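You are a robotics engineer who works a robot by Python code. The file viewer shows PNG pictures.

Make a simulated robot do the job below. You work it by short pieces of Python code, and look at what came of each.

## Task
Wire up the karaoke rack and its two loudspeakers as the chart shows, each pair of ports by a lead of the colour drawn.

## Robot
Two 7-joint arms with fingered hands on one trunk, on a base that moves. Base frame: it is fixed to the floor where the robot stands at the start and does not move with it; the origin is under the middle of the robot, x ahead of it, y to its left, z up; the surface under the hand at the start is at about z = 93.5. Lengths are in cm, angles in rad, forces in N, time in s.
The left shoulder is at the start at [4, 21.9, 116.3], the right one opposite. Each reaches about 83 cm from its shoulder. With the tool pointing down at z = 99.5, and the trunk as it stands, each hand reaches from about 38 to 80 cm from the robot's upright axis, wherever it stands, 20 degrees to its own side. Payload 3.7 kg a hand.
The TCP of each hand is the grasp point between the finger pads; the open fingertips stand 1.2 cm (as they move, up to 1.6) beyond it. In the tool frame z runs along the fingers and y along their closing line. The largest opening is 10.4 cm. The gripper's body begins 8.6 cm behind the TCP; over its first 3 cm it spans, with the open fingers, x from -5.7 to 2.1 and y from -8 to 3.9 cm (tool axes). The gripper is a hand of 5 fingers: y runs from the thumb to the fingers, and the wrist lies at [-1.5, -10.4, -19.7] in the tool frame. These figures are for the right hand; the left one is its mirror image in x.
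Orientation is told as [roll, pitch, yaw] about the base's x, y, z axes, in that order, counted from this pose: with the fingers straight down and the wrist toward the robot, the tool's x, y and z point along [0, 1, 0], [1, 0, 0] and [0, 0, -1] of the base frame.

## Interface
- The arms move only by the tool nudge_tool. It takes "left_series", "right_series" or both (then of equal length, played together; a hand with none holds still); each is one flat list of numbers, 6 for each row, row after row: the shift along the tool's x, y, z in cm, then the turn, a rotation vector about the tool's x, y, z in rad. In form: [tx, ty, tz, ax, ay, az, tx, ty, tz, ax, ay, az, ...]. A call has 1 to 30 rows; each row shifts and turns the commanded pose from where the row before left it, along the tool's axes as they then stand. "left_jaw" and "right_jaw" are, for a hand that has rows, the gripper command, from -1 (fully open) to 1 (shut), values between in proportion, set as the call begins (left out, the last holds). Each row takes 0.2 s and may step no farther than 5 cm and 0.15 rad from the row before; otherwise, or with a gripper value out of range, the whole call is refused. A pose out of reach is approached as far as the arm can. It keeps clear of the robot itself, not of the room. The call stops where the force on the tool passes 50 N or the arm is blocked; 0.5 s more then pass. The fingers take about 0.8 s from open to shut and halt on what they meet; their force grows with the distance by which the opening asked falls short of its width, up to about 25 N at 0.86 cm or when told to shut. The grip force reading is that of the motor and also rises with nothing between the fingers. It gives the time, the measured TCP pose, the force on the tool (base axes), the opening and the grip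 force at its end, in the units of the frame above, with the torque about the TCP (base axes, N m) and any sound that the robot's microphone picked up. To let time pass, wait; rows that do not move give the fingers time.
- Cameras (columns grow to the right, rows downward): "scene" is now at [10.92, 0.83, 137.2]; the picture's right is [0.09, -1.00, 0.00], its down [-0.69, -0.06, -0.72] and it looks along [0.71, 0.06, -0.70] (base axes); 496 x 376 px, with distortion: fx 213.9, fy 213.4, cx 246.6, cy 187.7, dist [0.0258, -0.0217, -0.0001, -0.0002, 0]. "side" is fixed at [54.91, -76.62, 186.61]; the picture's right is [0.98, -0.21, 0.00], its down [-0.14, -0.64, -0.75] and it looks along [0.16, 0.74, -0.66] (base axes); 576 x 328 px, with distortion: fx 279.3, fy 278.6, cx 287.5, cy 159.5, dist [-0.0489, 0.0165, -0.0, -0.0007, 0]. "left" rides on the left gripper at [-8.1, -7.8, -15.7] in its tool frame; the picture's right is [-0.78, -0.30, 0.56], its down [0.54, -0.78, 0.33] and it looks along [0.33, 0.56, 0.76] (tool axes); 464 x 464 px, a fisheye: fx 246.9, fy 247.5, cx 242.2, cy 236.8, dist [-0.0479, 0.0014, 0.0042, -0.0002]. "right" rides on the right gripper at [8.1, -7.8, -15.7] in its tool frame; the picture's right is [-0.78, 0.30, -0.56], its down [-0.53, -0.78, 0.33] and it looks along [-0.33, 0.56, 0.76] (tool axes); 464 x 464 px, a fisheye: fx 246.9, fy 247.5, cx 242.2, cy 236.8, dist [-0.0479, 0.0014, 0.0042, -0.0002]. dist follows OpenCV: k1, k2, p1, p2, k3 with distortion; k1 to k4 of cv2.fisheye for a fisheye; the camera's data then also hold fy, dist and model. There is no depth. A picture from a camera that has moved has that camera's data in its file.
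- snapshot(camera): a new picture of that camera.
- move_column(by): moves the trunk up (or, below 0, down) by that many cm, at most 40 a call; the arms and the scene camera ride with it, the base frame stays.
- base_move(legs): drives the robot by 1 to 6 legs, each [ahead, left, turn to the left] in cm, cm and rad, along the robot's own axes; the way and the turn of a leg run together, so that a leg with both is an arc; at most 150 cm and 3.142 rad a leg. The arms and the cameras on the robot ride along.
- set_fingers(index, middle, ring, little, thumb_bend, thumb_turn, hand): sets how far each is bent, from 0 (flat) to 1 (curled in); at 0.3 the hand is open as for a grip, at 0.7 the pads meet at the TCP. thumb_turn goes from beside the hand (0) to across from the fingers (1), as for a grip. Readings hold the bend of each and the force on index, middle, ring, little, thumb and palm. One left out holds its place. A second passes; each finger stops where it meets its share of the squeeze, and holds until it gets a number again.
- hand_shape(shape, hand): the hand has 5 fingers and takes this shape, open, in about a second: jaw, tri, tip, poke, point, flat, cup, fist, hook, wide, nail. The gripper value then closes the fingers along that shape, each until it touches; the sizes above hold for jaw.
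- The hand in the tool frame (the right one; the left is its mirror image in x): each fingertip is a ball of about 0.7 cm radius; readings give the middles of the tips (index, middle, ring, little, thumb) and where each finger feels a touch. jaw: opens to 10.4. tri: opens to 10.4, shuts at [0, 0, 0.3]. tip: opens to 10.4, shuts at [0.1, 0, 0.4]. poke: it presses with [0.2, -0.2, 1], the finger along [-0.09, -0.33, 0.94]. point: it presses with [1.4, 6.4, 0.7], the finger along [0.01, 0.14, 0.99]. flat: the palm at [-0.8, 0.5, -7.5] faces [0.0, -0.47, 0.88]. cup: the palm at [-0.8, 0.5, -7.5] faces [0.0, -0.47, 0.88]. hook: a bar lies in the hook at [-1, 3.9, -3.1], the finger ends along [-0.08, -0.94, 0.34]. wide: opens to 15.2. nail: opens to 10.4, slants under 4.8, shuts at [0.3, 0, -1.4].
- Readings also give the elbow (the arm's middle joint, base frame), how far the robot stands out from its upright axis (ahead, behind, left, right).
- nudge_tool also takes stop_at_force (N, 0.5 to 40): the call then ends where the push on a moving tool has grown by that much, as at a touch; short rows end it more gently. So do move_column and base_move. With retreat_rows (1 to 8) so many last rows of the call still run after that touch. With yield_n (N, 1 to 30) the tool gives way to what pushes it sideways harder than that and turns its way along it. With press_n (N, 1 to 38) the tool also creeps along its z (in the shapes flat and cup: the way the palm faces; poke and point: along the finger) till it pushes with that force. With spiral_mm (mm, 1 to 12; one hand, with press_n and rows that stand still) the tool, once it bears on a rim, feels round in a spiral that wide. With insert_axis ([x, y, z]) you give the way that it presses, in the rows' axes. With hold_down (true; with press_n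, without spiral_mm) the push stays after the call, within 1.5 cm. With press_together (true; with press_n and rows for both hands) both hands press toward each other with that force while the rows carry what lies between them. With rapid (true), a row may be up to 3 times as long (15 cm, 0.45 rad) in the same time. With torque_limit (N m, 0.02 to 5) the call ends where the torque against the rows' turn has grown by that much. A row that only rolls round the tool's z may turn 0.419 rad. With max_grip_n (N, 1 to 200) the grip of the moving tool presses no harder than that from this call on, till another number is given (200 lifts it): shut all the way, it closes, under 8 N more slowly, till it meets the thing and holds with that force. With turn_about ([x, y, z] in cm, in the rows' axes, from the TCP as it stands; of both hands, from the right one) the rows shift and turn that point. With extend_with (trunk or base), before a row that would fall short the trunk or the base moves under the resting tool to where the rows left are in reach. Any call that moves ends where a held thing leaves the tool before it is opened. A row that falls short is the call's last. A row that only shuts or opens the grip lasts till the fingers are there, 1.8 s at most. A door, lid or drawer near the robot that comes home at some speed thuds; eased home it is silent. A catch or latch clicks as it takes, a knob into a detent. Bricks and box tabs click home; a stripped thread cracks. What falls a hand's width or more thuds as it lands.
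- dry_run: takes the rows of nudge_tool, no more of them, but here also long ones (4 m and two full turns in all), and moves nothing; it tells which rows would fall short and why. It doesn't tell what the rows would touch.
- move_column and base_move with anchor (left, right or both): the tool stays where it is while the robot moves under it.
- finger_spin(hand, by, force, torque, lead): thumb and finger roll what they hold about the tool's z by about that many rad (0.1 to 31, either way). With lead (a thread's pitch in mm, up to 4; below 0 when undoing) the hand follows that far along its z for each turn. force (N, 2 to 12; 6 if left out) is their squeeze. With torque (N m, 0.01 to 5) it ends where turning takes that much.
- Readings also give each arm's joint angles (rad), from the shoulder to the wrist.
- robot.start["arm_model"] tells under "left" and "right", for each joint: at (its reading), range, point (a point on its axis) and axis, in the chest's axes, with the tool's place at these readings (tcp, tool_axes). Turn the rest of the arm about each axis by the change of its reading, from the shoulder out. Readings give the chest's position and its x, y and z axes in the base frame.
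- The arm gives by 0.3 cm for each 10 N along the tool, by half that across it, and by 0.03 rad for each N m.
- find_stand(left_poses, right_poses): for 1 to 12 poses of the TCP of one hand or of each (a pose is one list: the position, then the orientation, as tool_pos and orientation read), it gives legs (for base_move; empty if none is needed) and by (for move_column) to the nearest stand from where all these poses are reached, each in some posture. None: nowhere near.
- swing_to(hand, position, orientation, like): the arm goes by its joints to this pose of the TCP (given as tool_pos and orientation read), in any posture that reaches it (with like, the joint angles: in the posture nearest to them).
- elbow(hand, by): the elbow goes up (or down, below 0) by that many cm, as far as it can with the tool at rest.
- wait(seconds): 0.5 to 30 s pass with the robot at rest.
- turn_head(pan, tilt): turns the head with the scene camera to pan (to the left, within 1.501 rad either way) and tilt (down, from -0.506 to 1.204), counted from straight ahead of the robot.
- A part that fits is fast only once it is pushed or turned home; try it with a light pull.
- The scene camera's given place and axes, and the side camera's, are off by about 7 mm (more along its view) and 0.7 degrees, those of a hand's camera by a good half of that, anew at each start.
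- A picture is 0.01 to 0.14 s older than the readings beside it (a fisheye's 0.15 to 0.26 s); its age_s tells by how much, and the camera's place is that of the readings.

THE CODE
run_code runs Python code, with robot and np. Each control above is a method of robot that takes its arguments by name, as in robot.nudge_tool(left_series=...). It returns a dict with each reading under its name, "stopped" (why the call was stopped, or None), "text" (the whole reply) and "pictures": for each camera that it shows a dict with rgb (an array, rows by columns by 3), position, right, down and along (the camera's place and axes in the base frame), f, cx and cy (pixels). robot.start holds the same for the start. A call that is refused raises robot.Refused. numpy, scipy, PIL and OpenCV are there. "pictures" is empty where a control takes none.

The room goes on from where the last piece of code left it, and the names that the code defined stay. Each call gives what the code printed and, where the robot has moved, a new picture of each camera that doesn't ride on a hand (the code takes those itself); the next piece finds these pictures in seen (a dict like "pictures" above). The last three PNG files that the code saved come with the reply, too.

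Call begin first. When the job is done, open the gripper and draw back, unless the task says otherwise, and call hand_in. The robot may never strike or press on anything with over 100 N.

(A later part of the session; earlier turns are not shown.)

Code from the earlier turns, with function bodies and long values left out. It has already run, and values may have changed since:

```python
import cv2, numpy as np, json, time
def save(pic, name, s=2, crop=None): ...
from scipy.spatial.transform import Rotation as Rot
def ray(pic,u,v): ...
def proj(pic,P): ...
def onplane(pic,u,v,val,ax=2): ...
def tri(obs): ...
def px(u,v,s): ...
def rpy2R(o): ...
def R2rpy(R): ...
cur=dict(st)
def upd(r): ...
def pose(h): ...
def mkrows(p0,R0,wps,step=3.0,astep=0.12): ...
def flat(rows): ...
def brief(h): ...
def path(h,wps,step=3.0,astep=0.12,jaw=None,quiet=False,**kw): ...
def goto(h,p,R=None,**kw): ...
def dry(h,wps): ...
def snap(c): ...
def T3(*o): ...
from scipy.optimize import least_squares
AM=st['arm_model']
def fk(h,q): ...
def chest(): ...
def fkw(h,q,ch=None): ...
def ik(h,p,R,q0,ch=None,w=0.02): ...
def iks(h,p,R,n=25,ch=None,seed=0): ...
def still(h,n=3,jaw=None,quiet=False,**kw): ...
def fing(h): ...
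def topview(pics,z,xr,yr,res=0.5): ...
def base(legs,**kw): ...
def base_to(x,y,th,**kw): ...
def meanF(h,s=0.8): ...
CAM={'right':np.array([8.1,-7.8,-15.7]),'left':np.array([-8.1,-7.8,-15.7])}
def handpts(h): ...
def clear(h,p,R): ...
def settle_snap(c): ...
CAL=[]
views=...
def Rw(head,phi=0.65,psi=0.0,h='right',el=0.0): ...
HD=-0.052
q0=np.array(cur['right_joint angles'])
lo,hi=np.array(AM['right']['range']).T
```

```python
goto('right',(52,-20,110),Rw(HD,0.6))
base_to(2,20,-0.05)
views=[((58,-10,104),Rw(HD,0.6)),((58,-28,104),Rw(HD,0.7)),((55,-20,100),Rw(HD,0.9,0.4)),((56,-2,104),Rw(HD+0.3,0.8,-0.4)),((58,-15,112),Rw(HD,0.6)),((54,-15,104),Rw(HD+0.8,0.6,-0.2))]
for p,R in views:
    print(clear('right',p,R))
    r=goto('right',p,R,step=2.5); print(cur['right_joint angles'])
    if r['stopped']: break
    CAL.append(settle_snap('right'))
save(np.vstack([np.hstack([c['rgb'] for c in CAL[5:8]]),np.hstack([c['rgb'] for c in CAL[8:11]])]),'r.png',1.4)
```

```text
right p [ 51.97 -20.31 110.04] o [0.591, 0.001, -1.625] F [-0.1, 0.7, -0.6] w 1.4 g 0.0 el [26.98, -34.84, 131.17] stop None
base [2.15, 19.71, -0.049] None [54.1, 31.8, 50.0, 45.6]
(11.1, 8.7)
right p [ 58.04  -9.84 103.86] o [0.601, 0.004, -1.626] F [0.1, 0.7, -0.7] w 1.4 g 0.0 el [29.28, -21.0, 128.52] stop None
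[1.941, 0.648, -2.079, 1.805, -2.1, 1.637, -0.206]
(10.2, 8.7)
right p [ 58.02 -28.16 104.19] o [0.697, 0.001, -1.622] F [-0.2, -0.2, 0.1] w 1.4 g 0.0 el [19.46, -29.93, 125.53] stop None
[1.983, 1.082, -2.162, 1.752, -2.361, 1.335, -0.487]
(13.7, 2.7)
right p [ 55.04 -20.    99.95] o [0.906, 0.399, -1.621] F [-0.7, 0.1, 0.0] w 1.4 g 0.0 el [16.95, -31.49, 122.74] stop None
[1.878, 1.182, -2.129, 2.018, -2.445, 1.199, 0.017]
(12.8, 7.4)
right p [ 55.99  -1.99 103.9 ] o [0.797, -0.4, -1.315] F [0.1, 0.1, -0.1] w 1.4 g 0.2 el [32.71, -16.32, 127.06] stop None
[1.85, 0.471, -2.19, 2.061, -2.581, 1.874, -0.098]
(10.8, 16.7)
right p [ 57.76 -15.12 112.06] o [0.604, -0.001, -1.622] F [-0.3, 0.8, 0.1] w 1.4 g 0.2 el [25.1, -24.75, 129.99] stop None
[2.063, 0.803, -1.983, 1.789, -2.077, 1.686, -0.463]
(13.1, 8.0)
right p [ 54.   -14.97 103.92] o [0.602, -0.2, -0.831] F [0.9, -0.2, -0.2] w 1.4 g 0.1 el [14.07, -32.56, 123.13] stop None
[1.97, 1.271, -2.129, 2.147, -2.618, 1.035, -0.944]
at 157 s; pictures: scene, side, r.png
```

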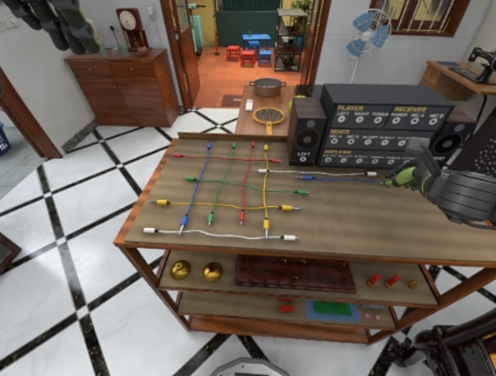

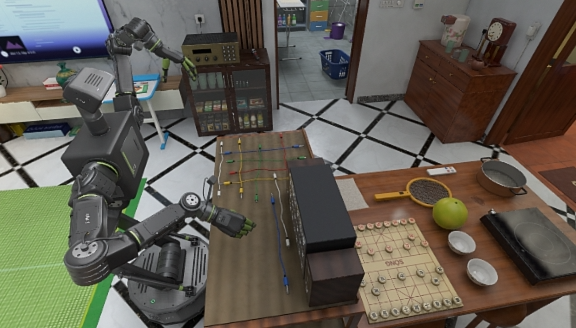

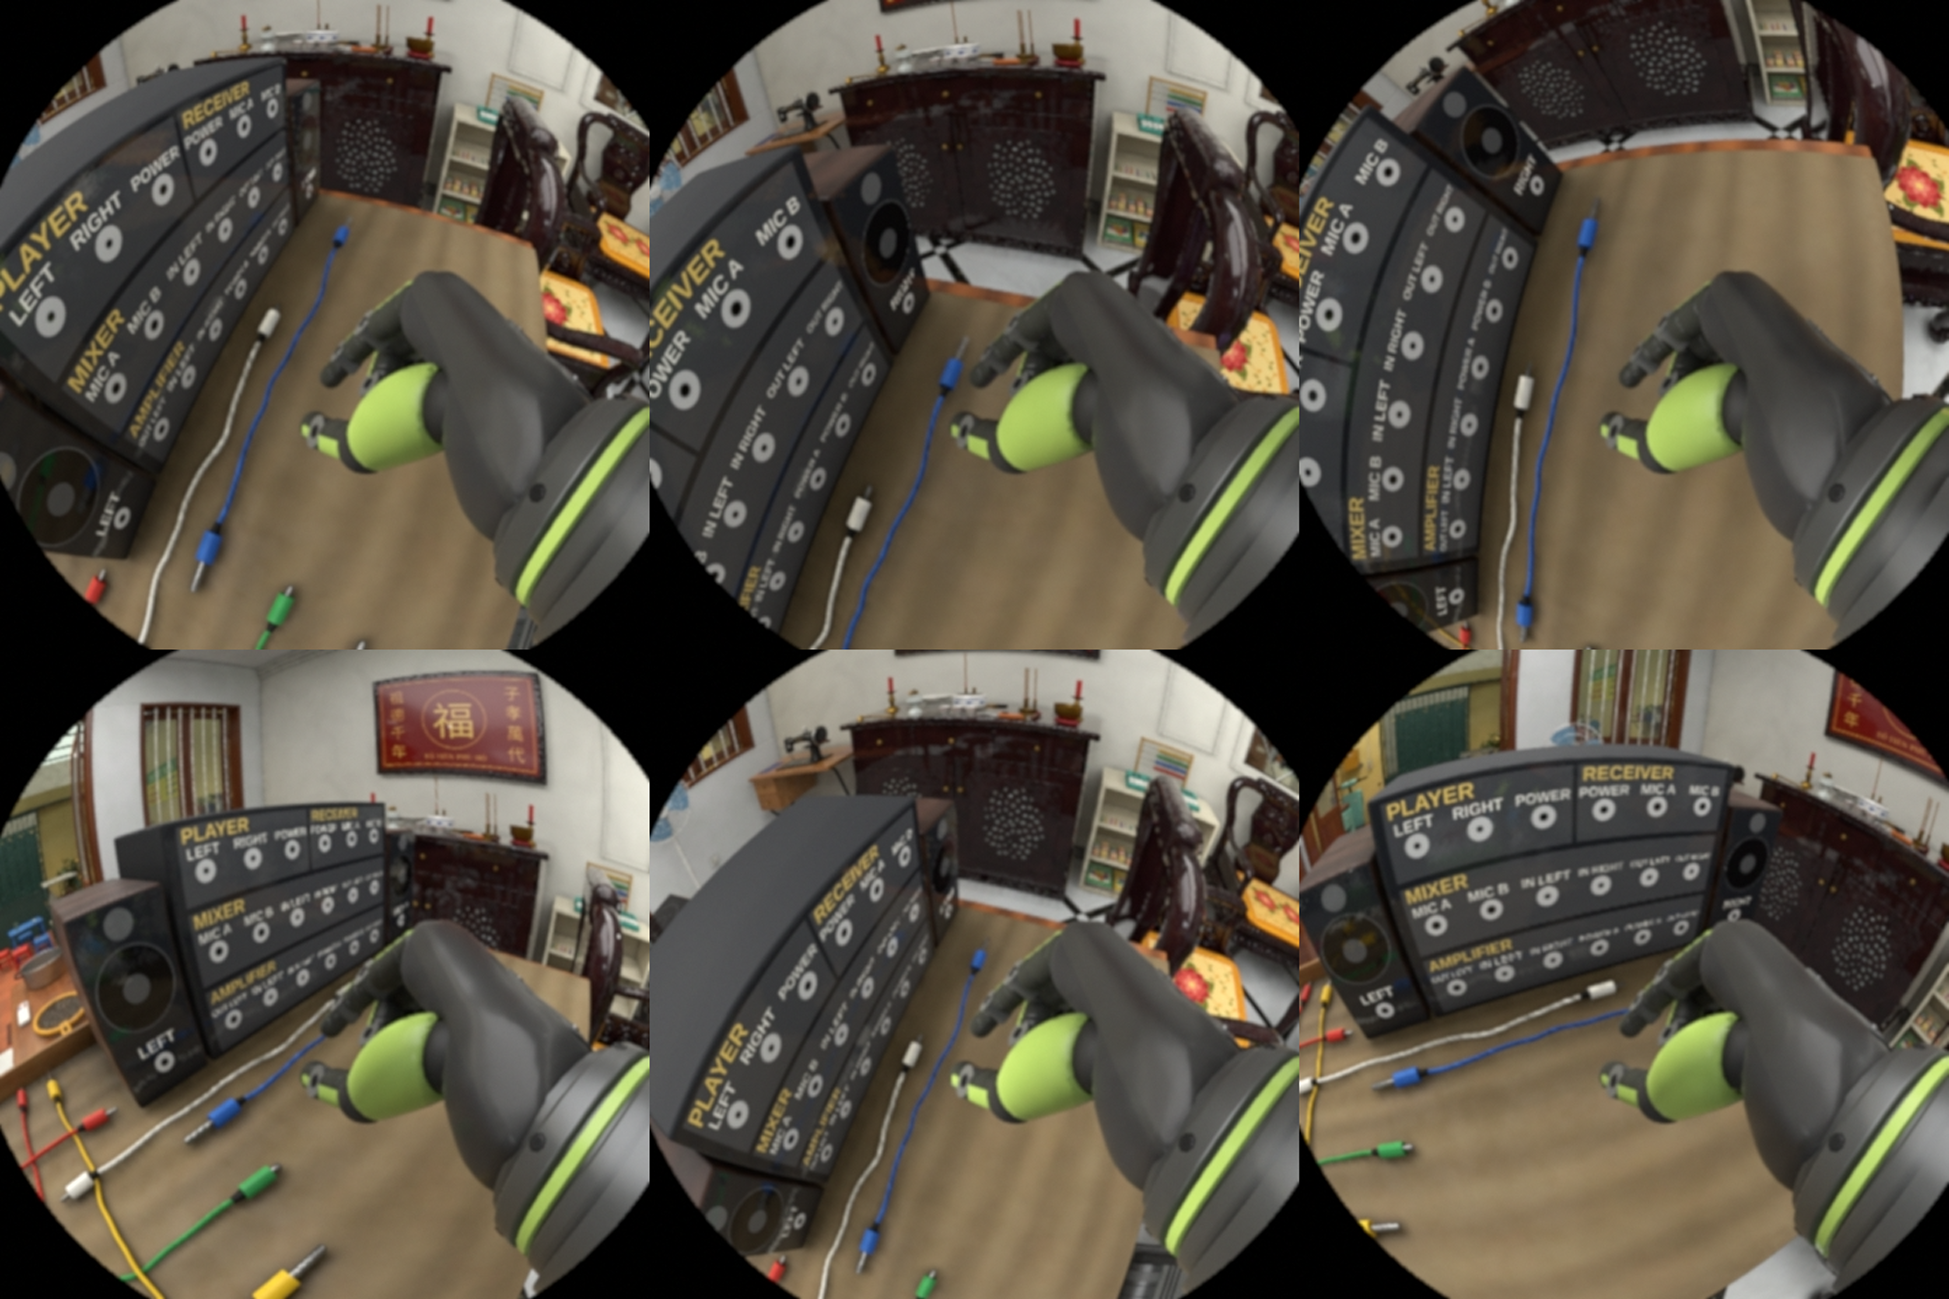

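```python
CORR={'right':np.zeros(6),'left':np.zeros(6),'scene':np.zeros(6),'side':np.zeros(6)}
def cc(pic,c=None,extra=None):
    c=CORR[pic['cam']] if c is None else c
    if extra is not None: c=c+extra
    M=np.array([pic['right'],pic['down'],pic['along']]).T
    U,_,Vt=np.linalg.svd(M); M=U@Vt
    M2=M@Rot.from_rotvec(c[3:]).as_matrix()
    q=dict(pic); q['position']=np.array(pic['position'])+M@c[:3]; q['right'],q['down'],q['along']=M2.T
    return q
NAMES=[r+str(i) for r in 'TMA' for i in range(1,7)]+['SL','SR']
nA=np.array([np.cos(HD),np.sin(HD),0]); nL=np.array([-np.sin(HD),np.cos(HD),0]); Zv=np.array([0,0,1.])
PORT={}
for r_,z in zip('TMA',(112.1,105.2,98.2)):
    for i in range(6): PORT[r_+str(i+1)]=np.array([70.1,-5.6,z])-nL*5*i
PORT['SL']=np.array([70.5,1.9,98.0]); PORT['SR']=np.array([68.4,-38.1,98.0])
def gray(pic): return pic['rgb'].astype(np.float32).mean(2)
def rect(pic,C,e1,e2,half=(2.5,2.5),res=0.05,img=None):
    a=np.arange(-half[0],half[0]+1e-6,res); b=np.arange(-half[1],half[1]+1e-6,res)
    P=C+a[None,:,None]*e1+b[:,None,None]*e2
    uv=proj(pic,P).astype(np.float32)
    return cv2.remap(pic['rgb'] if img is None else img,uv[...,0],uv[...,1],cv2.INTER_CUBIC)
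a_=np.arange(-1.15,1.151,0.05); rr_=np.hypot(*np.meshgrid(a_,a_))
TEMPL=cv2.GaussianBlur(((rr_<0.85)&(rr_>0.28)).astype(np.float32),(0,0),2.0)
def findport(pic,P,search=1.3):
    uv=proj(pic,P)
    if not(8<uv[0]<pic['rgb'].shape[1]-8 and 8<uv[1]<pic['rgb'].shape[0]-8): return None
    if pic['model']=='fisheye' and np.hypot(uv[0]-pic['cx'],uv[1]-pic['cy'])>252: return None
    h=1.15+search
    im=rect(pic,P,-nL,-Zv,(h,h),img=gray(pic))
    m=cv2.matchTemplate(im,TEMPL,cv2.TM_CCOEFF_NORMED)
    j,i=np.unravel_index(m.argmax(),m.shape)
    if i in(0,m.shape[1]-1) or j in(0,m.shape[0]-1): return None
    di=0.5*(m[j,i-1]-m[j,i+1])/(m[j,i-1]-2*m[j,i]+m[j,i+1]); dj=0.5*(m[j-1,i]-m[j+1,i])/(m[j-1,i]-2*m[j,i]+m[j+1,i])
    Q=P-nL*((i+di)*0.05-search)-Zv*((j+dj)*0.05-search)
    return proj(pic,Q),float(m[j,i]),Q
def detect(pics,search=1.3,thr=0.8):
    obs=[]
    for k,p in enumerate(pics):
        q=cc(p)
        for n in NAMES:
            f=findport(q,PORT[n],search)
            if f and f[1]>thr: obs.append((k,n,f[0],f[1]))
    return obs
def BA(pics,obs,cams,sp=0.04,sr=0.0015,fixports=False):
    nc=len(cams); nv=len(pics)
    def unpack(x): return {c:x[6*i:6*i+6] for i,c in enumerate(cams)},x[6*nc:6*nc+60].reshape(20,3),x[6*nc+60:].reshape(nv,6)
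    P0=np.array([PORT[n] for n in NAMES])
    byv=[[(NAMES.index(n),uv) for k,n,uv,s in obs if k==v] for v in range(nv)]
    def f(x):
        C,P,E=unpack(x); res=[]
        for v,p in enumerate(pics):
            if not byv[v]: continue
            q=cc(p,C.get(p['cam'],CORR[p['cam']]),E[v]); idx=[i for i,_ in byv[v]]
            res.append(((proj(q,P[idx])-np.array([u for _,u in byv[v]]))/0.25).ravel())
        res.append((E/np.array([sp]*3+[sr]*3)).ravel())
        res.append(((P-P0)/(0.001 if fixports else 3)).ravel())
        for c in cams: res.append(C[c]/np.array([.6]*3+[.012]*3))
        return np.concatenate(res)
    x0=np.concatenate([CORR[c] for c in cams]+[P0.ravel(),np.zeros(6*nv)])
    s=least_squares(f,x0,loss='soft_l1',f_scale=2,x_scale='jac')
    C,P,E=unpack(s.x); n=2*len(obs)
    print('rms px',0.25*np.sqrt(np.mean(s.fun[:n]**2)),'n',len(obs))
    return C,P,E
for it,se in enumerate((1.5,0.6,0.4)):
    obs=detect(CAL,se,0.75 if it==0 else 0.82)
    C,P,E=BA(CAL,obs,['right']); CORR['right']=C['right']
    for n,p in zip(NAMES,P): PORT[n]=p
print(np.round(C['right'],4).tolist()); print(np.round(E*[1,1,1,100,100,100],2))
for n in NAMES: print(n,PORT[n],round(PORT[n]@nA,2),round(PORT[n]@nL,2),sum(o[1]==n for o in obs))
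```

```text
rms px 0.08985226205868398 n 179
rms px 0.07139683003122249 n 120
rms px 0.07155911507071247 n 118
[0.4819, -0.151, -0.0329, 0.0014, 0.0055, -0.0011]
[[-0.01  0.    0.05  0.02 -0.03  0.01]
 [ 0.01 -0.03 -0.01  0.14 -0.   -0.09]
 [-0.01  0.02  0.07 -0.13  0.07  0.04]
 [-0.03  0.05 -0.04 -0.07 -0.15 -0.16]
 [-0.   -0.05  0.03  0.1   0.02  0.02]
 [ 0.06  0.04  0.01 -0.08  0.15  0.01]
 [ 0.01  0.01 -0.02 -0.    0.06 -0.01]
 [-0.02 -0.04 -0.06  0.16 -0.12 -0.  ]
 [ 0.03  0.04  0.   -0.19  0.09  0.07]
 [-0.05 -0.03  0.01  0.02 -0.12  0.  ]
 [ 0.02 -0.01 -0.04  0.03  0.04  0.09]]
T1 [ 70.52  -5.99 112.39] 70.74 -2.32 8
T2 [ 70.22 -11.01 112.39] 70.7 -7.35 9
T3 [ 69.91 -16.01 112.4 ] 70.65 -12.36 9
T4 [ 69.61 -21.02 112.39] 70.61 -17.38 9
T5 [ 69.32 -26.01 112.39] 70.57 -22.38 1
T6 [ 69.01 -31.03 112.41] 70.53 -27.4 0
M1 [ 70.52  -5.97 105.15] 70.73 -2.3 0
M2 [ 70.22 -11.   105.15] 70.7 -7.33 0
M3 [ 69.92 -16.02 105.17] 70.66 -12.36 10
M4 [ 69.62 -21.03 105.18] 70.62 -17.38 9
M5 [ 69.32 -26.03 105.18] 70.58 -22.4 9
M6 [ 69.01 -31.02 105.19] 70.53 -27.39 8
A1 [70.54 -6.   97.93] 70.76 -2.32 1
A2 [ 70.23 -11.01  97.95] 70.71 -7.34 11
A3 [ 69.93 -16.02  97.96] 70.66 -12.36 10
A4 [ 69.64 -21.02  97.96] 70.63 -17.37 9
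A5 [ 69.33 -26.03  97.96] 70.59 -22.39 8
A6 [ 69.   -31.    98.01] 70.52 -27.38 2
SL [71.06  2.28 97.92] 70.84 5.98 5
SR [ 68.68 -39.41  97.84] 70.64 -35.78 0
at 157 s; pictures: none, as the robot has not moved
```

```python
HD=-0.0603
nA=np.array([np.cos(HD),np.sin(HD),0]); nL=np.array([-np.sin(HD),np.cos(HD),0])
TEMPL=cv2.GaussianBlur(((rr_<0.87)&(rr_>0.35)).astype(np.float32),(0,0),2.0)
goto('right',(50,-32,112),Rw(HD+0.5,0.5))
def Rl(o): return rpy2R(o)
lv=[((44,14,122),(0,-0.3,-0.9)),((45,6,114),(0,-0.5,-1.0)),((44,-2,114),(0,-0.5,-0.6)),((46,4,120),(-0.3,-0.1,-0.3)),((48,12,112),(0.2,-0.6,-1.3))]
for c,o in lv:
    R=rpy2R(o); p=np.array(c)-R@CAM['left']; print(p,clear('left',p,R))
r=dry('left',[(np.array(c)-rpy2R(o)@CAM['left'],o) for c,o in lv])
print(cur['left_joint angles'])
```

```text
right p [ 50.19 -31.92 112.08] o [0.499, 0.006, -1.126] F [0.5, -0.7, -0.3] w 1.4 g 0.1 el [7.91, -33.76, 122.0] stop None
[ 57.86   9.56 109.31] (8.4, 12.9)
[ 59.58  -1.72 103.96] (6.4, 7.0)
[ 60.44  -3.43 103.96] (6.8, 7.0)
[ 55.99   4.15 103.47] (10.7, 7.8)
[ 62.46   1.26 105.03] (4.1, 7.9)
left hand would fall short: row 1, 2, 3, 4, 5 (row 1: joint 1, 2 at its end (1 is at the shoulder); short by 12.4 cm and 0.244 rad; another posture of the arm reaches the last pose; with extend_with the robot looks for a place from which the rows are in reach)
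left fingertips at the last pose, as now bent (base frame): [[63.2, -3.5, 108.1], [64.8, -3.0, 108.3], [66.3, -2.2, 109.0], [66.9, -0.5, 110.6], [61.1, 6.1, 101.6]]
[0.082, 2.405, 0.911, 1.866, 2.26, -1.504, 0.86]
at 159 s; pictures: scene, side
```

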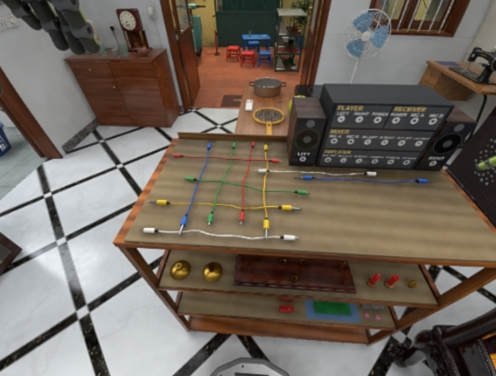

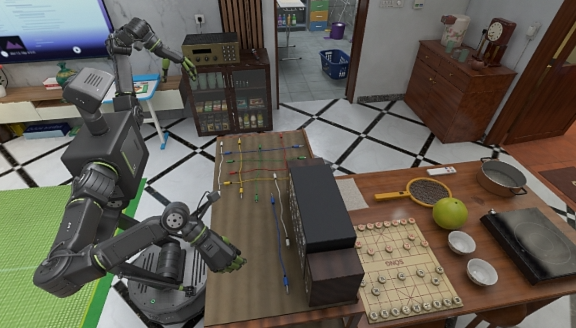

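```python
for c,o in lv[:3]:
    R=rpy2R(o); p=np.array(c)-R@CAM['left']; print(p)
    for m,q,e in iks('left',p,R,n=16)[:6]: print('  ',round(m,2),q,e)
```

```text
[ 57.86   9.56 109.31]
   0.71 [ 1.37  0.31 -1.12  1.56  1.07 -1.04  0.34] [ 37.8   47.87 114.73]
   0.65 [ 1.26  0.25 -0.96  1.56  0.98 -1.15  0.26] [ 37.43  46.16 111.64]
   0.45 [ 1.9   0.35 -1.86  1.56 -1.73  0.53 -2.56] [ 36.55  49.02 129.32]
   0.23 [ 1.43  0.33 -1.21  1.56 -2.03  0.99 -2.77] [ 37.89  48.54 116.38]
   0.2 [ 0.93 -0.2  -0.33  1.56  0.49 -1.56 -0.19] [ 32.82  33.32 103.08]
   0.0 [ 0.89 -0.4  -0.12  1.56 -2.86  1.64  2.75] [ 30.4   27.84 103.08]
[ 59.58  -1.72 103.96]
   0.48 [ 1.56  0.11 -1.68  1.29 -2.12  0.38 -2.52] [ 38.92  41.44 119.36]
   0.48 [ 1.71  0.08 -1.92  1.29  0.94 -0.24  0.94] [ 38.67  40.4  123.89]
   0.47 [ 1.25  0.07 -1.2   1.29  0.93 -0.66  0.25] [ 37.5   40.33 110.64]
   0.46 [ 1.75  0.06 -1.97  1.29 -2.26  0.2  -2.09] [ 38.52  40.01 124.87]
   0.46 [ 1.21  0.05 -1.14  1.29  0.9  -0.7   0.2 ] [ 37.13  39.87 109.57]
   0.14 [ 1.27  0.08 -1.24  1.29 -2.2   0.64 -2.86] [ 37.72  40.6  111.37]
[ 60.44  -3.43 103.96]
   0.36 [ 1.41 -0.04 -1.47  1.3   0.43 -0.89  1.11] [ 38.17  36.61 115.  ]
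   0.3 [ 1.18 -0.1  -1.16  1.3   0.29 -0.98  0.82] [ 36.22  35.01 108.84]
   0.28 [ 1.82 -0.12 -2.04  1.3   0.6  -0.66  1.67] [ 37.42  34.39 126.74]
   0.25 [ 1.63 -0.05 -1.77  1.3  -2.61  0.78 -1.75] [ 38.49  36.26 121.39]
   0.21 [ 1.53 -0.04 -1.63  1.3  -2.65  0.83 -1.88] [ 38.54  36.66 118.45]
   0.05 [ 1.24 -0.08 -1.24  1.3  -2.81  0.96 -2.25] [ 36.87  35.62 110.34]
at 159 s; pictures: none, as the robot has not moved
```

```python
upd(robot.hand_shape(shape='tip',hand='left')); still('left',4,jaw=0.7,quiet=True)
try:
    r=upd(robot.swing_to(hand='left',position=[48,28,122],orientation=[0,-0.3,-0.7],like=[1.6,0.5,-1.4,1.8,1.0,-1.0,0.7])); brief('left'); print(cur['left_joint angles'])
    r=dry('left',[(np.array(c)-rpy2R(o)@CAM['left'],o) for c,o in lv])
except robot.Refused as e: print(e)
```

```text
left p [ 48.1   27.92 121.96] o [0.0, -0.302, -0.702] F [0.9, -0.1, -0.6] w 1.52 g 0.0 el [28.97, 64.53, 124.61] stop None
[1.761, 0.908, -1.136, 2.073, 1.449, -1.216, 0.606]
every row is in reach
left fingertips at the last pose, as now bent (base frame): [[62.8, 0.1, 105.5], [61.5, 4.3, 108.8], [62.7, 5.5, 109.5], [63.4, 6.3, 110.2], [62.1, 2.5, 103.9]]
at 167 s; pictures: scene, side
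```

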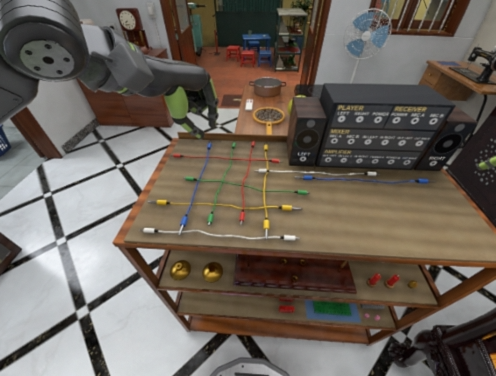

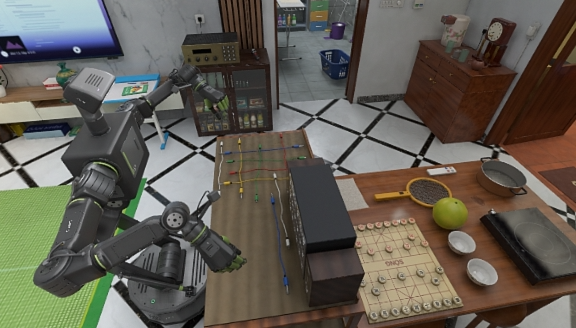

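```python
CALL=[]
for c,o in lv:
    R=rpy2R(o); p=np.array(c)-R@CAM['left']
    r=goto('left',p,R,step=2.5); print(cur['left_joint angles'])
    if r['stopped']: break
    CALL.append(settle_snap('left'))
goto('left',(50,25,118),(0,-0.2,-0.4),step=2.5); CALL.append(settle_snap('left'))
save(np.vstack([np.hstack([c['rgb'] for c in CALL[0:3]]),np.hstack([c['rgb'] for c in CALL[3:6]])]),'l.png',1.4)
ALL=CAL+CALL
for it,se in enumerate((1.2,0.5)):
    obs=detect(ALL,se,0.8)
    C,P,E=BA(ALL,obs,['right','left']); CORR.update(C)
    for n,p in zip(NAMES,P): PORT[n]=p
print({k:np.round(v,4).tolist() for k,v in C.items()}); print(np.round(E*[1,1,1,100,100,100],2))
for n in NAMES: print(n,PORT[n],round(PORT[n]@nA,2),round(PORT[n]@nL,2),sum(o[1]==n for o in obs))
```

```text
left p [ 57.69   9.89 109.33] o [0.001, -0.3, -0.894] F [0.2, 1.0, 0.2] w 1.52 g 0.0 el [37.69, 50.1, 119.12] stop None
[1.538, 0.377, -1.353, 1.587, 1.171, -0.897, 0.452]
left p [ 59.43  -1.8  103.84] o [0.001, -0.496, -1.002] F [-0.4, -0.7, 0.1] w 1.52 g 0.1 el [38.46, 41.43, 114.28] stop None
[1.368, 0.106, -1.386, 1.304, 0.969, -0.565, 0.4]
left p [ 60.59  -3.63 104.26] o [-0.005, -0.5, -0.596] F [0.2, 0.3, 0.2] w 1.52 g 0.0 el [37.87, 36.77, 112.88] stop None
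[1.342, -0.051, -1.367, 1.307, 0.394, -0.934, 1.019]
left p [ 55.99   4.08 103.49] o [-0.299, -0.1, -0.305] F [0.1, 0.6, 1.0] w 1.52 g 0.1 el [38.38, 42.23, 114.22] stop None
[1.379, 0.134, -1.276, 1.506, 0.827, -1.216, 1.176]
left p [ 62.4    1.58 105.01] o [0.2, -0.607, -1.297] F [-0.5, -0.4, -0.7] w 1.52 g 0.0 el [38.46, 44.65, 114.52] stop None
[1.388, 0.211, -1.422, 1.239, 1.567, -0.353, -0.384]
left p [ 49.96  24.77 118.1 ] o [0.002, -0.195, -0.396] F [-0.1, -0.4, 0.6] w 1.52 g 0.0 el [32.63, 59.54, 126.67] stop None
rms px 0.06858164242626363 n 290
rms px 0.06786370612296146 n 290
{'right': [0.4571, -0.1083, 0.0779, 0.0021, 0.0053, -0.0003], 'left': [0.1638, -0.305, 0.0439, -0.0018, 0.0021, 0.0066]}
[[-0.    0.02  0.08  0.07 -0.09 -0.  ]
 [ 0.03 -0.02 -0.02  0.09  0.06 -0.13]
 [-0.02  0.01  0.09 -0.08  0.02  0.01]
 [-0.05  0.05 -0.06 -0.05 -0.19 -0.13]
 [-0.01 -0.09  0.04  0.06  0.01  0.01]
 [ 0.05  0.03  0.02 -0.08  0.14  0.05]
 [ 0.02  0.02 -0.06 -0.05  0.08  0.  ]
 [-0.01 -0.04 -0.09  0.19 -0.11  0.01]
 [ 0.03  0.04  0.02 -0.2   0.12  0.07]
 [-0.07 -0.04  0.02 -0.   -0.11 -0.05]
 [ 0.02 -0.01 -0.04  0.05  0.05  0.14]
 [-0.01  0.01 -0.03  0.12 -0.05 -0.14]
 [ 0.07  0.01  0.01 -0.12  0.21  0.13]
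 [-0.04  0.04 -0.01 -0.06 -0.08  0.05]
 [-0.   -0.1   0.02  0.12 -0.09 -0.03]
 [ 0.01 -0.06  0.01  0.17  0.06  0.02]
 [-0.02  0.05  0.   -0.28 -0.01 -0.02]]
T1 [ 70.54  -6.03 112.32] 70.77 -1.77 11
T2 [ 70.23 -11.04 112.32] 70.77 -6.79 15
T3 [ 69.93 -16.03 112.32] 70.77 -11.79 16
T4 [ 69.63 -21.03 112.32] 70.77 -16.8 15
T5 [ 69.32 -26.03 112.32] 70.77 -21.8 15
T6 [ 69.02 -31.02 112.32] 70.77 -26.8 15
M1 [ 70.54  -6.02 105.11] 70.77 -1.76 13
M2 [ 70.24 -11.03 105.11] 70.77 -6.78 14
M3 [ 69.94 -16.03 105.12] 70.77 -11.79 16
M4 [ 69.64 -21.03 105.12] 70.78 -16.8 15
M5 [ 69.33 -26.03 105.12] 70.78 -21.8 15
M6 [ 69.03 -31.02 105.13] 70.77 -26.8 14
A1 [70.55 -6.02 97.92] 70.78 -1.76 16
A2 [ 70.25 -11.03  97.92] 70.78 -6.78 17
A3 [ 69.93 -16.03  97.94] 70.77 -11.78 16
A4 [ 69.64 -21.02  97.94] 70.78 -16.79 17
A5 [ 69.33 -26.02  97.93] 70.78 -21.79 15
A6 [ 69.04 -31.02  97.94] 70.78 -26.8 13
SL [71.06  2.23 97.91] 70.8 6.51 13
SR [ 68.56 -39.27  97.92] 70.8 -35.06 9
at 182 s; pictures: scene, side, l.png
```

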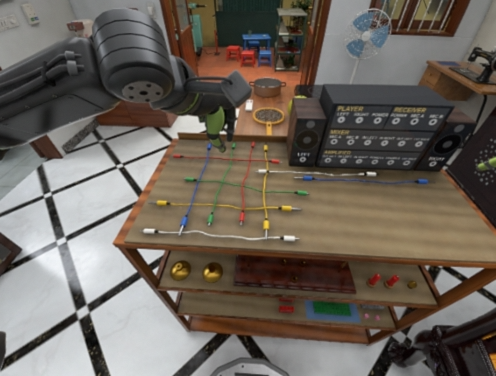

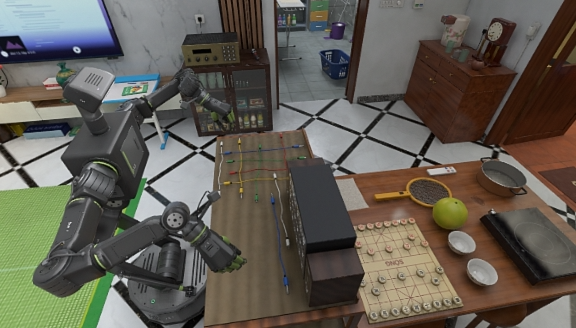

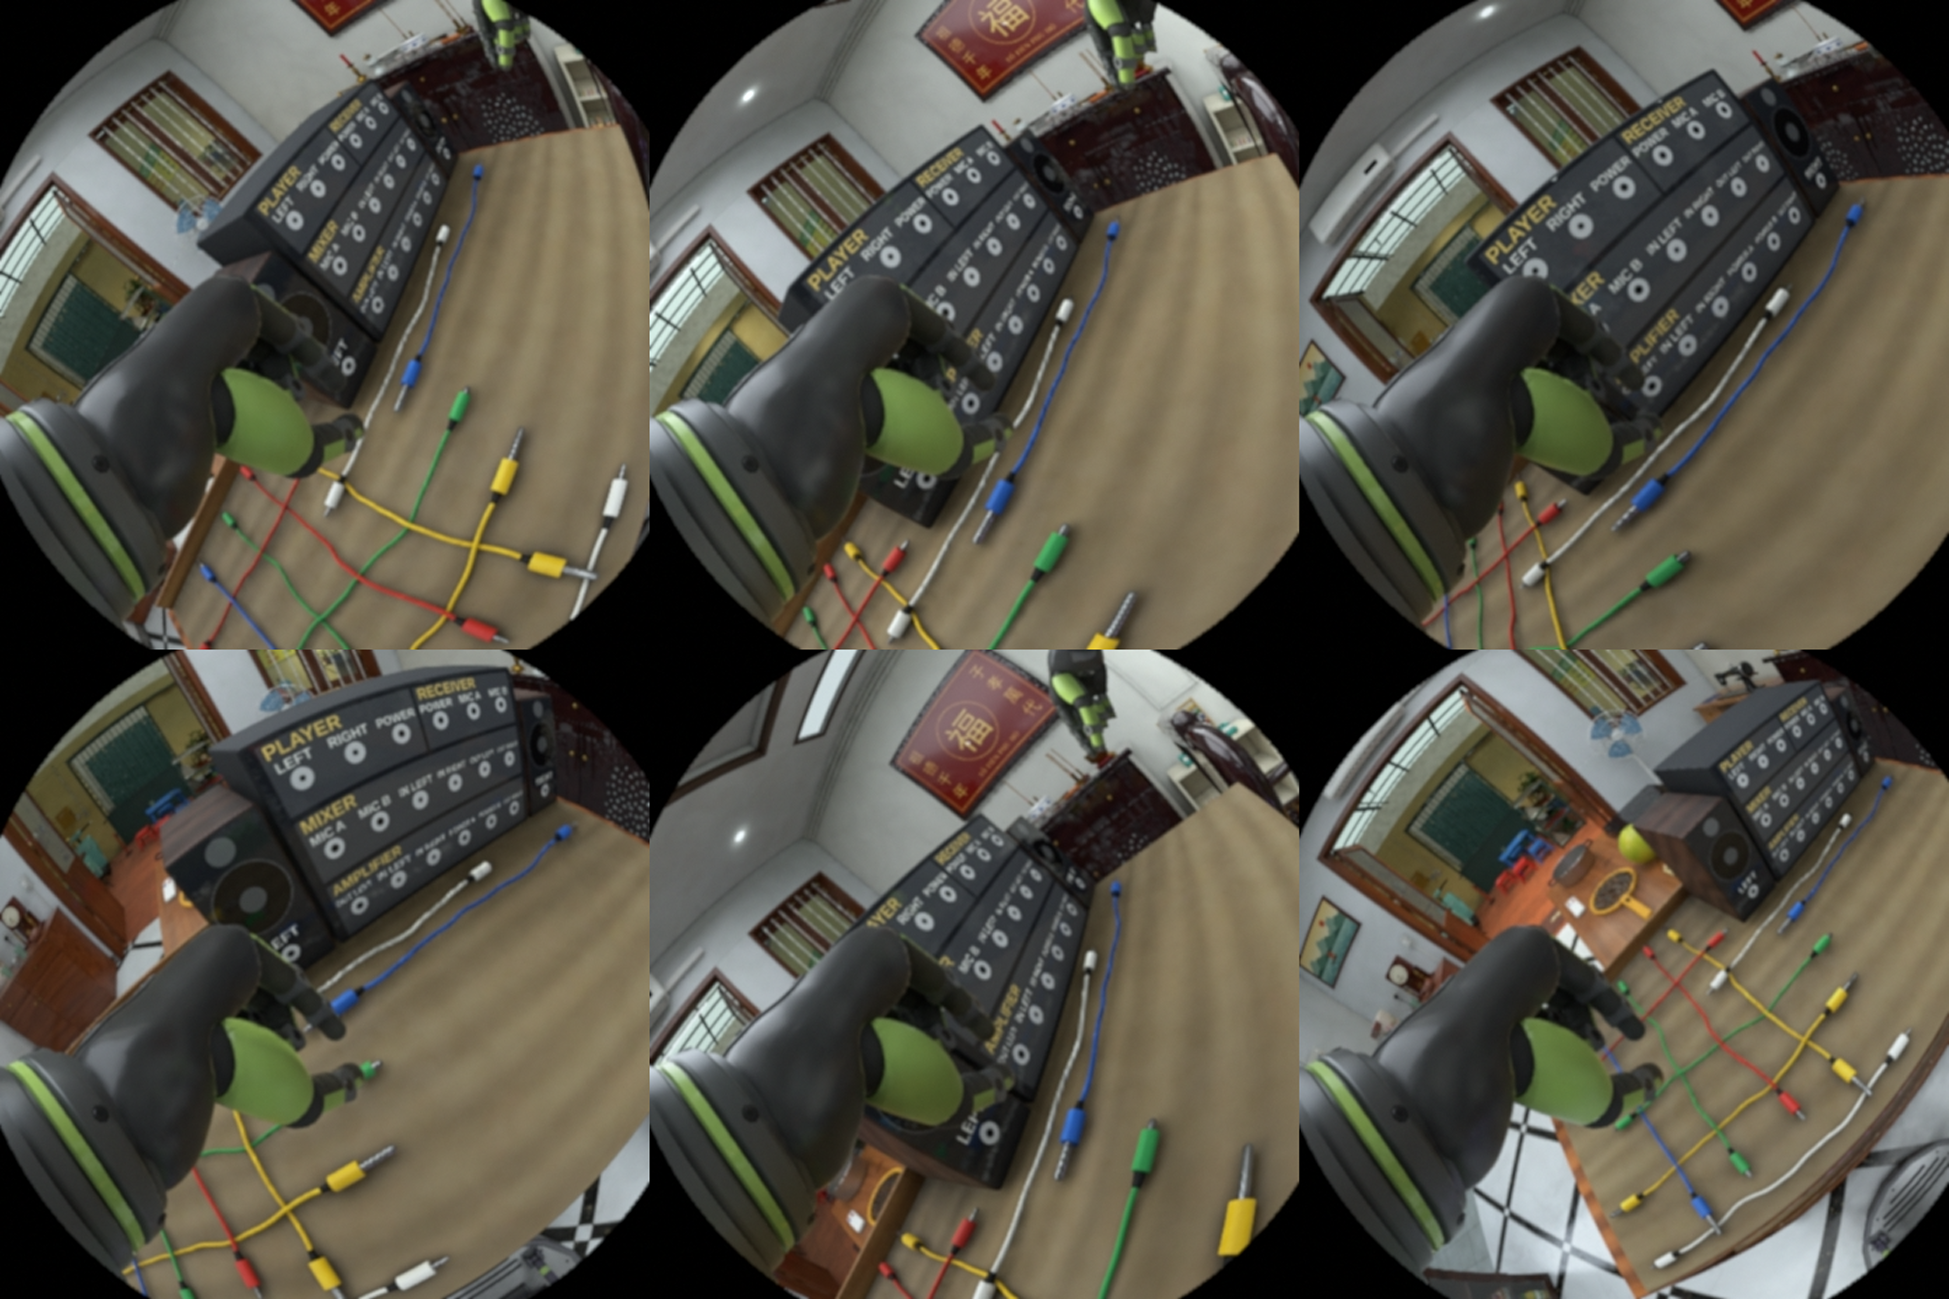

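```python
ALLc=[cc(p,None,E[i]) for i,p in enumerate(ALL)]
Xv=np.array([1.,0,0]); Yv=np.array([0,1.,0])
def grid(im,res,step=1.0,col=(255,255,255),al=0.25):
    im=im.copy(); h,w=im.shape[:2]; o=im.copy(); s=step/res
    for k in range(-60,61):
        x=int(round(w//2+k*s)); y=int(round(h//2+k*s))
        if 0<=x<w: o[:,x]=col if k else (255,0,255)
        if 0<=y<h: o[y,:]=col if k else (255,0,255)
    return (im*(1-al)+o*al).astype(np.uint8)
rows=[]
for Cc,ids in [((64.3,1.8,94.7),(5,8,12,15)),((57.5,4.0,94.7),(4,8,12,15)),((50,8,94.7),(8,11,14,15)),((66.3,-16,94.7),(0,2,6,7))]:
    rows.append(np.hstack([grid(rect(ALLc[i],np.array(Cc),-Yv,-Xv,(4.5,2.5),0.02),0.02) for i in ids]))
save(np.vstack(rows),'r.png',1)
```

```text
at 182 s; pictures: r.png
```

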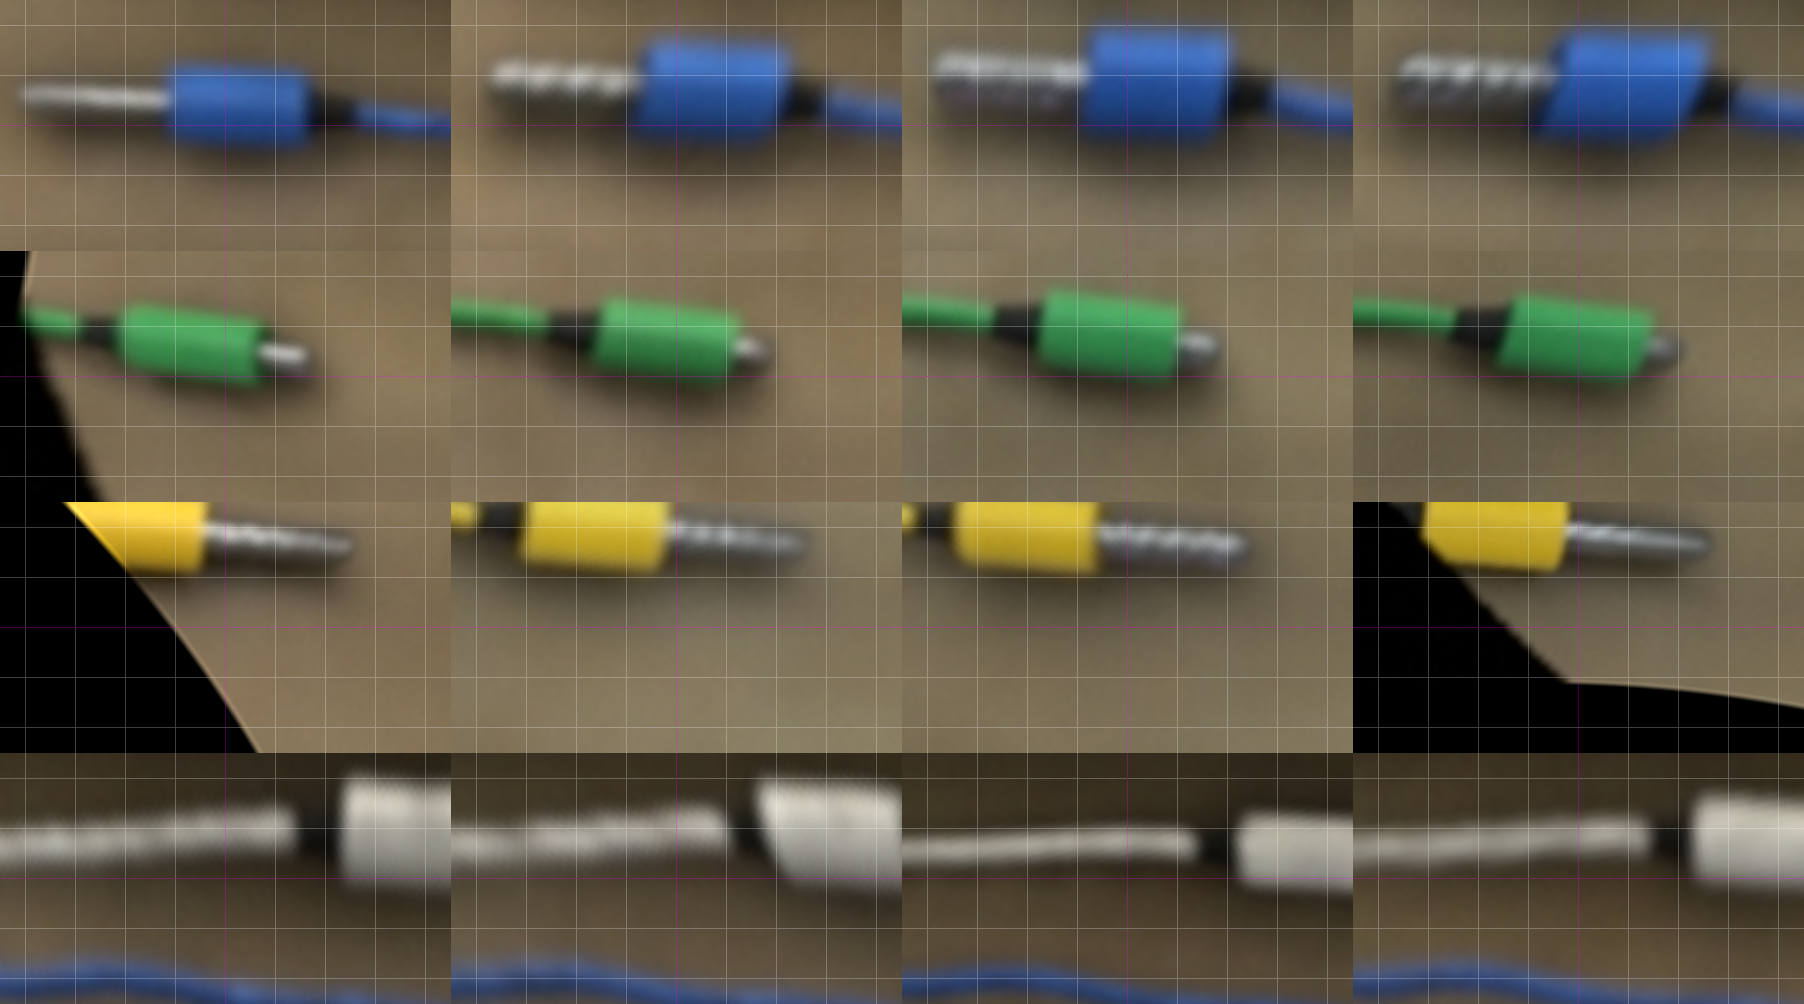

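```python
t0=time.time()
PHI=0.6
goto('left',(48,36,122),(0,-0.2,-0.4),step=2.5)
Rp=Rw(np.pi/2,PHI)
goto('right',(54,-10,100),Rp); print(cur['right_joint angles'])
still('right',3,jaw=0.5,quiet=True)
goto('right',(54,-10,96.5),Rp)
r=goto('right',(54,-10,94.2),Rp,step=0.1,stop_at_force=2.5)
F=meanF('right'); print(F); fing('right'); print(cur.get('right_touch'),pose('right')[0])
goto('left',(44,8,112),(0,-0.3,-1.2),step=2.5)
l=settle_snap('left'); a=snap('right'); save(np.hstack([l['rgb'],a['rgb']]),'l.png',2)
print(time.time()-t0)
```

```text
left p [ 48.11  36.18 121.95] o [0.001, -0.199, -0.397] F [-0.2, 0.3, -0.7] w 1.52 g 0.2 el [25.44, 67.02, 125.73] stop None
right p [ 53.97 -10.31 100.1 ] o [0.597, 0.0, 0.0] F [0.3, -0.7, 0.4] w 1.4 g 0.1 el [16.29, -31.99, 122.11] stop None
[1.819, 1.215, -2.025, 1.689, -1.154, 0.532, -2.766]
right p [53.99 -9.86 96.33] o [0.599, 0.0, -0.001] F [0.3, 0.4, 0.1] w 2.2 g 0.0 el [17.15, -31.78, 121.16] stop None
right p [54.12 -9.89 95.66] o [0.606, 0.002, -0.002] F [0.9, 0.0, 0.7] w 2.76 g 0.0 el [17.08, -31.79, 120.76] stop stopped in row 10 (right hand): the force on the tool changed by as much as was asked; the commanded pose now lies on the row's line, as far along as the tool got
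[ 0.09 -0.43  1.17]
  ff [0.0, 0.0, 0.0, 0.0, 1.5, 0.0] tips [[0.04, 2.06, 0.39], [-0.94, -0.36, -4.72], [-2.44, -0.69, -5.42], [-3.67, -0.77, -6.25], [-0.04, -2.09, 0.26]] bend [0.59, 0.93, 0.95, 0.96, 0.61, 1.0] T [0.05, 0.05, 0.02]
[None, None, None, None, [-0.58, -2.28, 1.15]] [54.11 -9.92 95.71]
left p [ 43.91   7.77 112.01] o [0.0, -0.296, -1.199] F [-0.8, 0.2, 0.4] w 1.52 g 0.0 el [37.58, 51.5, 120.31] stop None
37.90507531166077
at 196 s; pictures: scene, side, l.png
```

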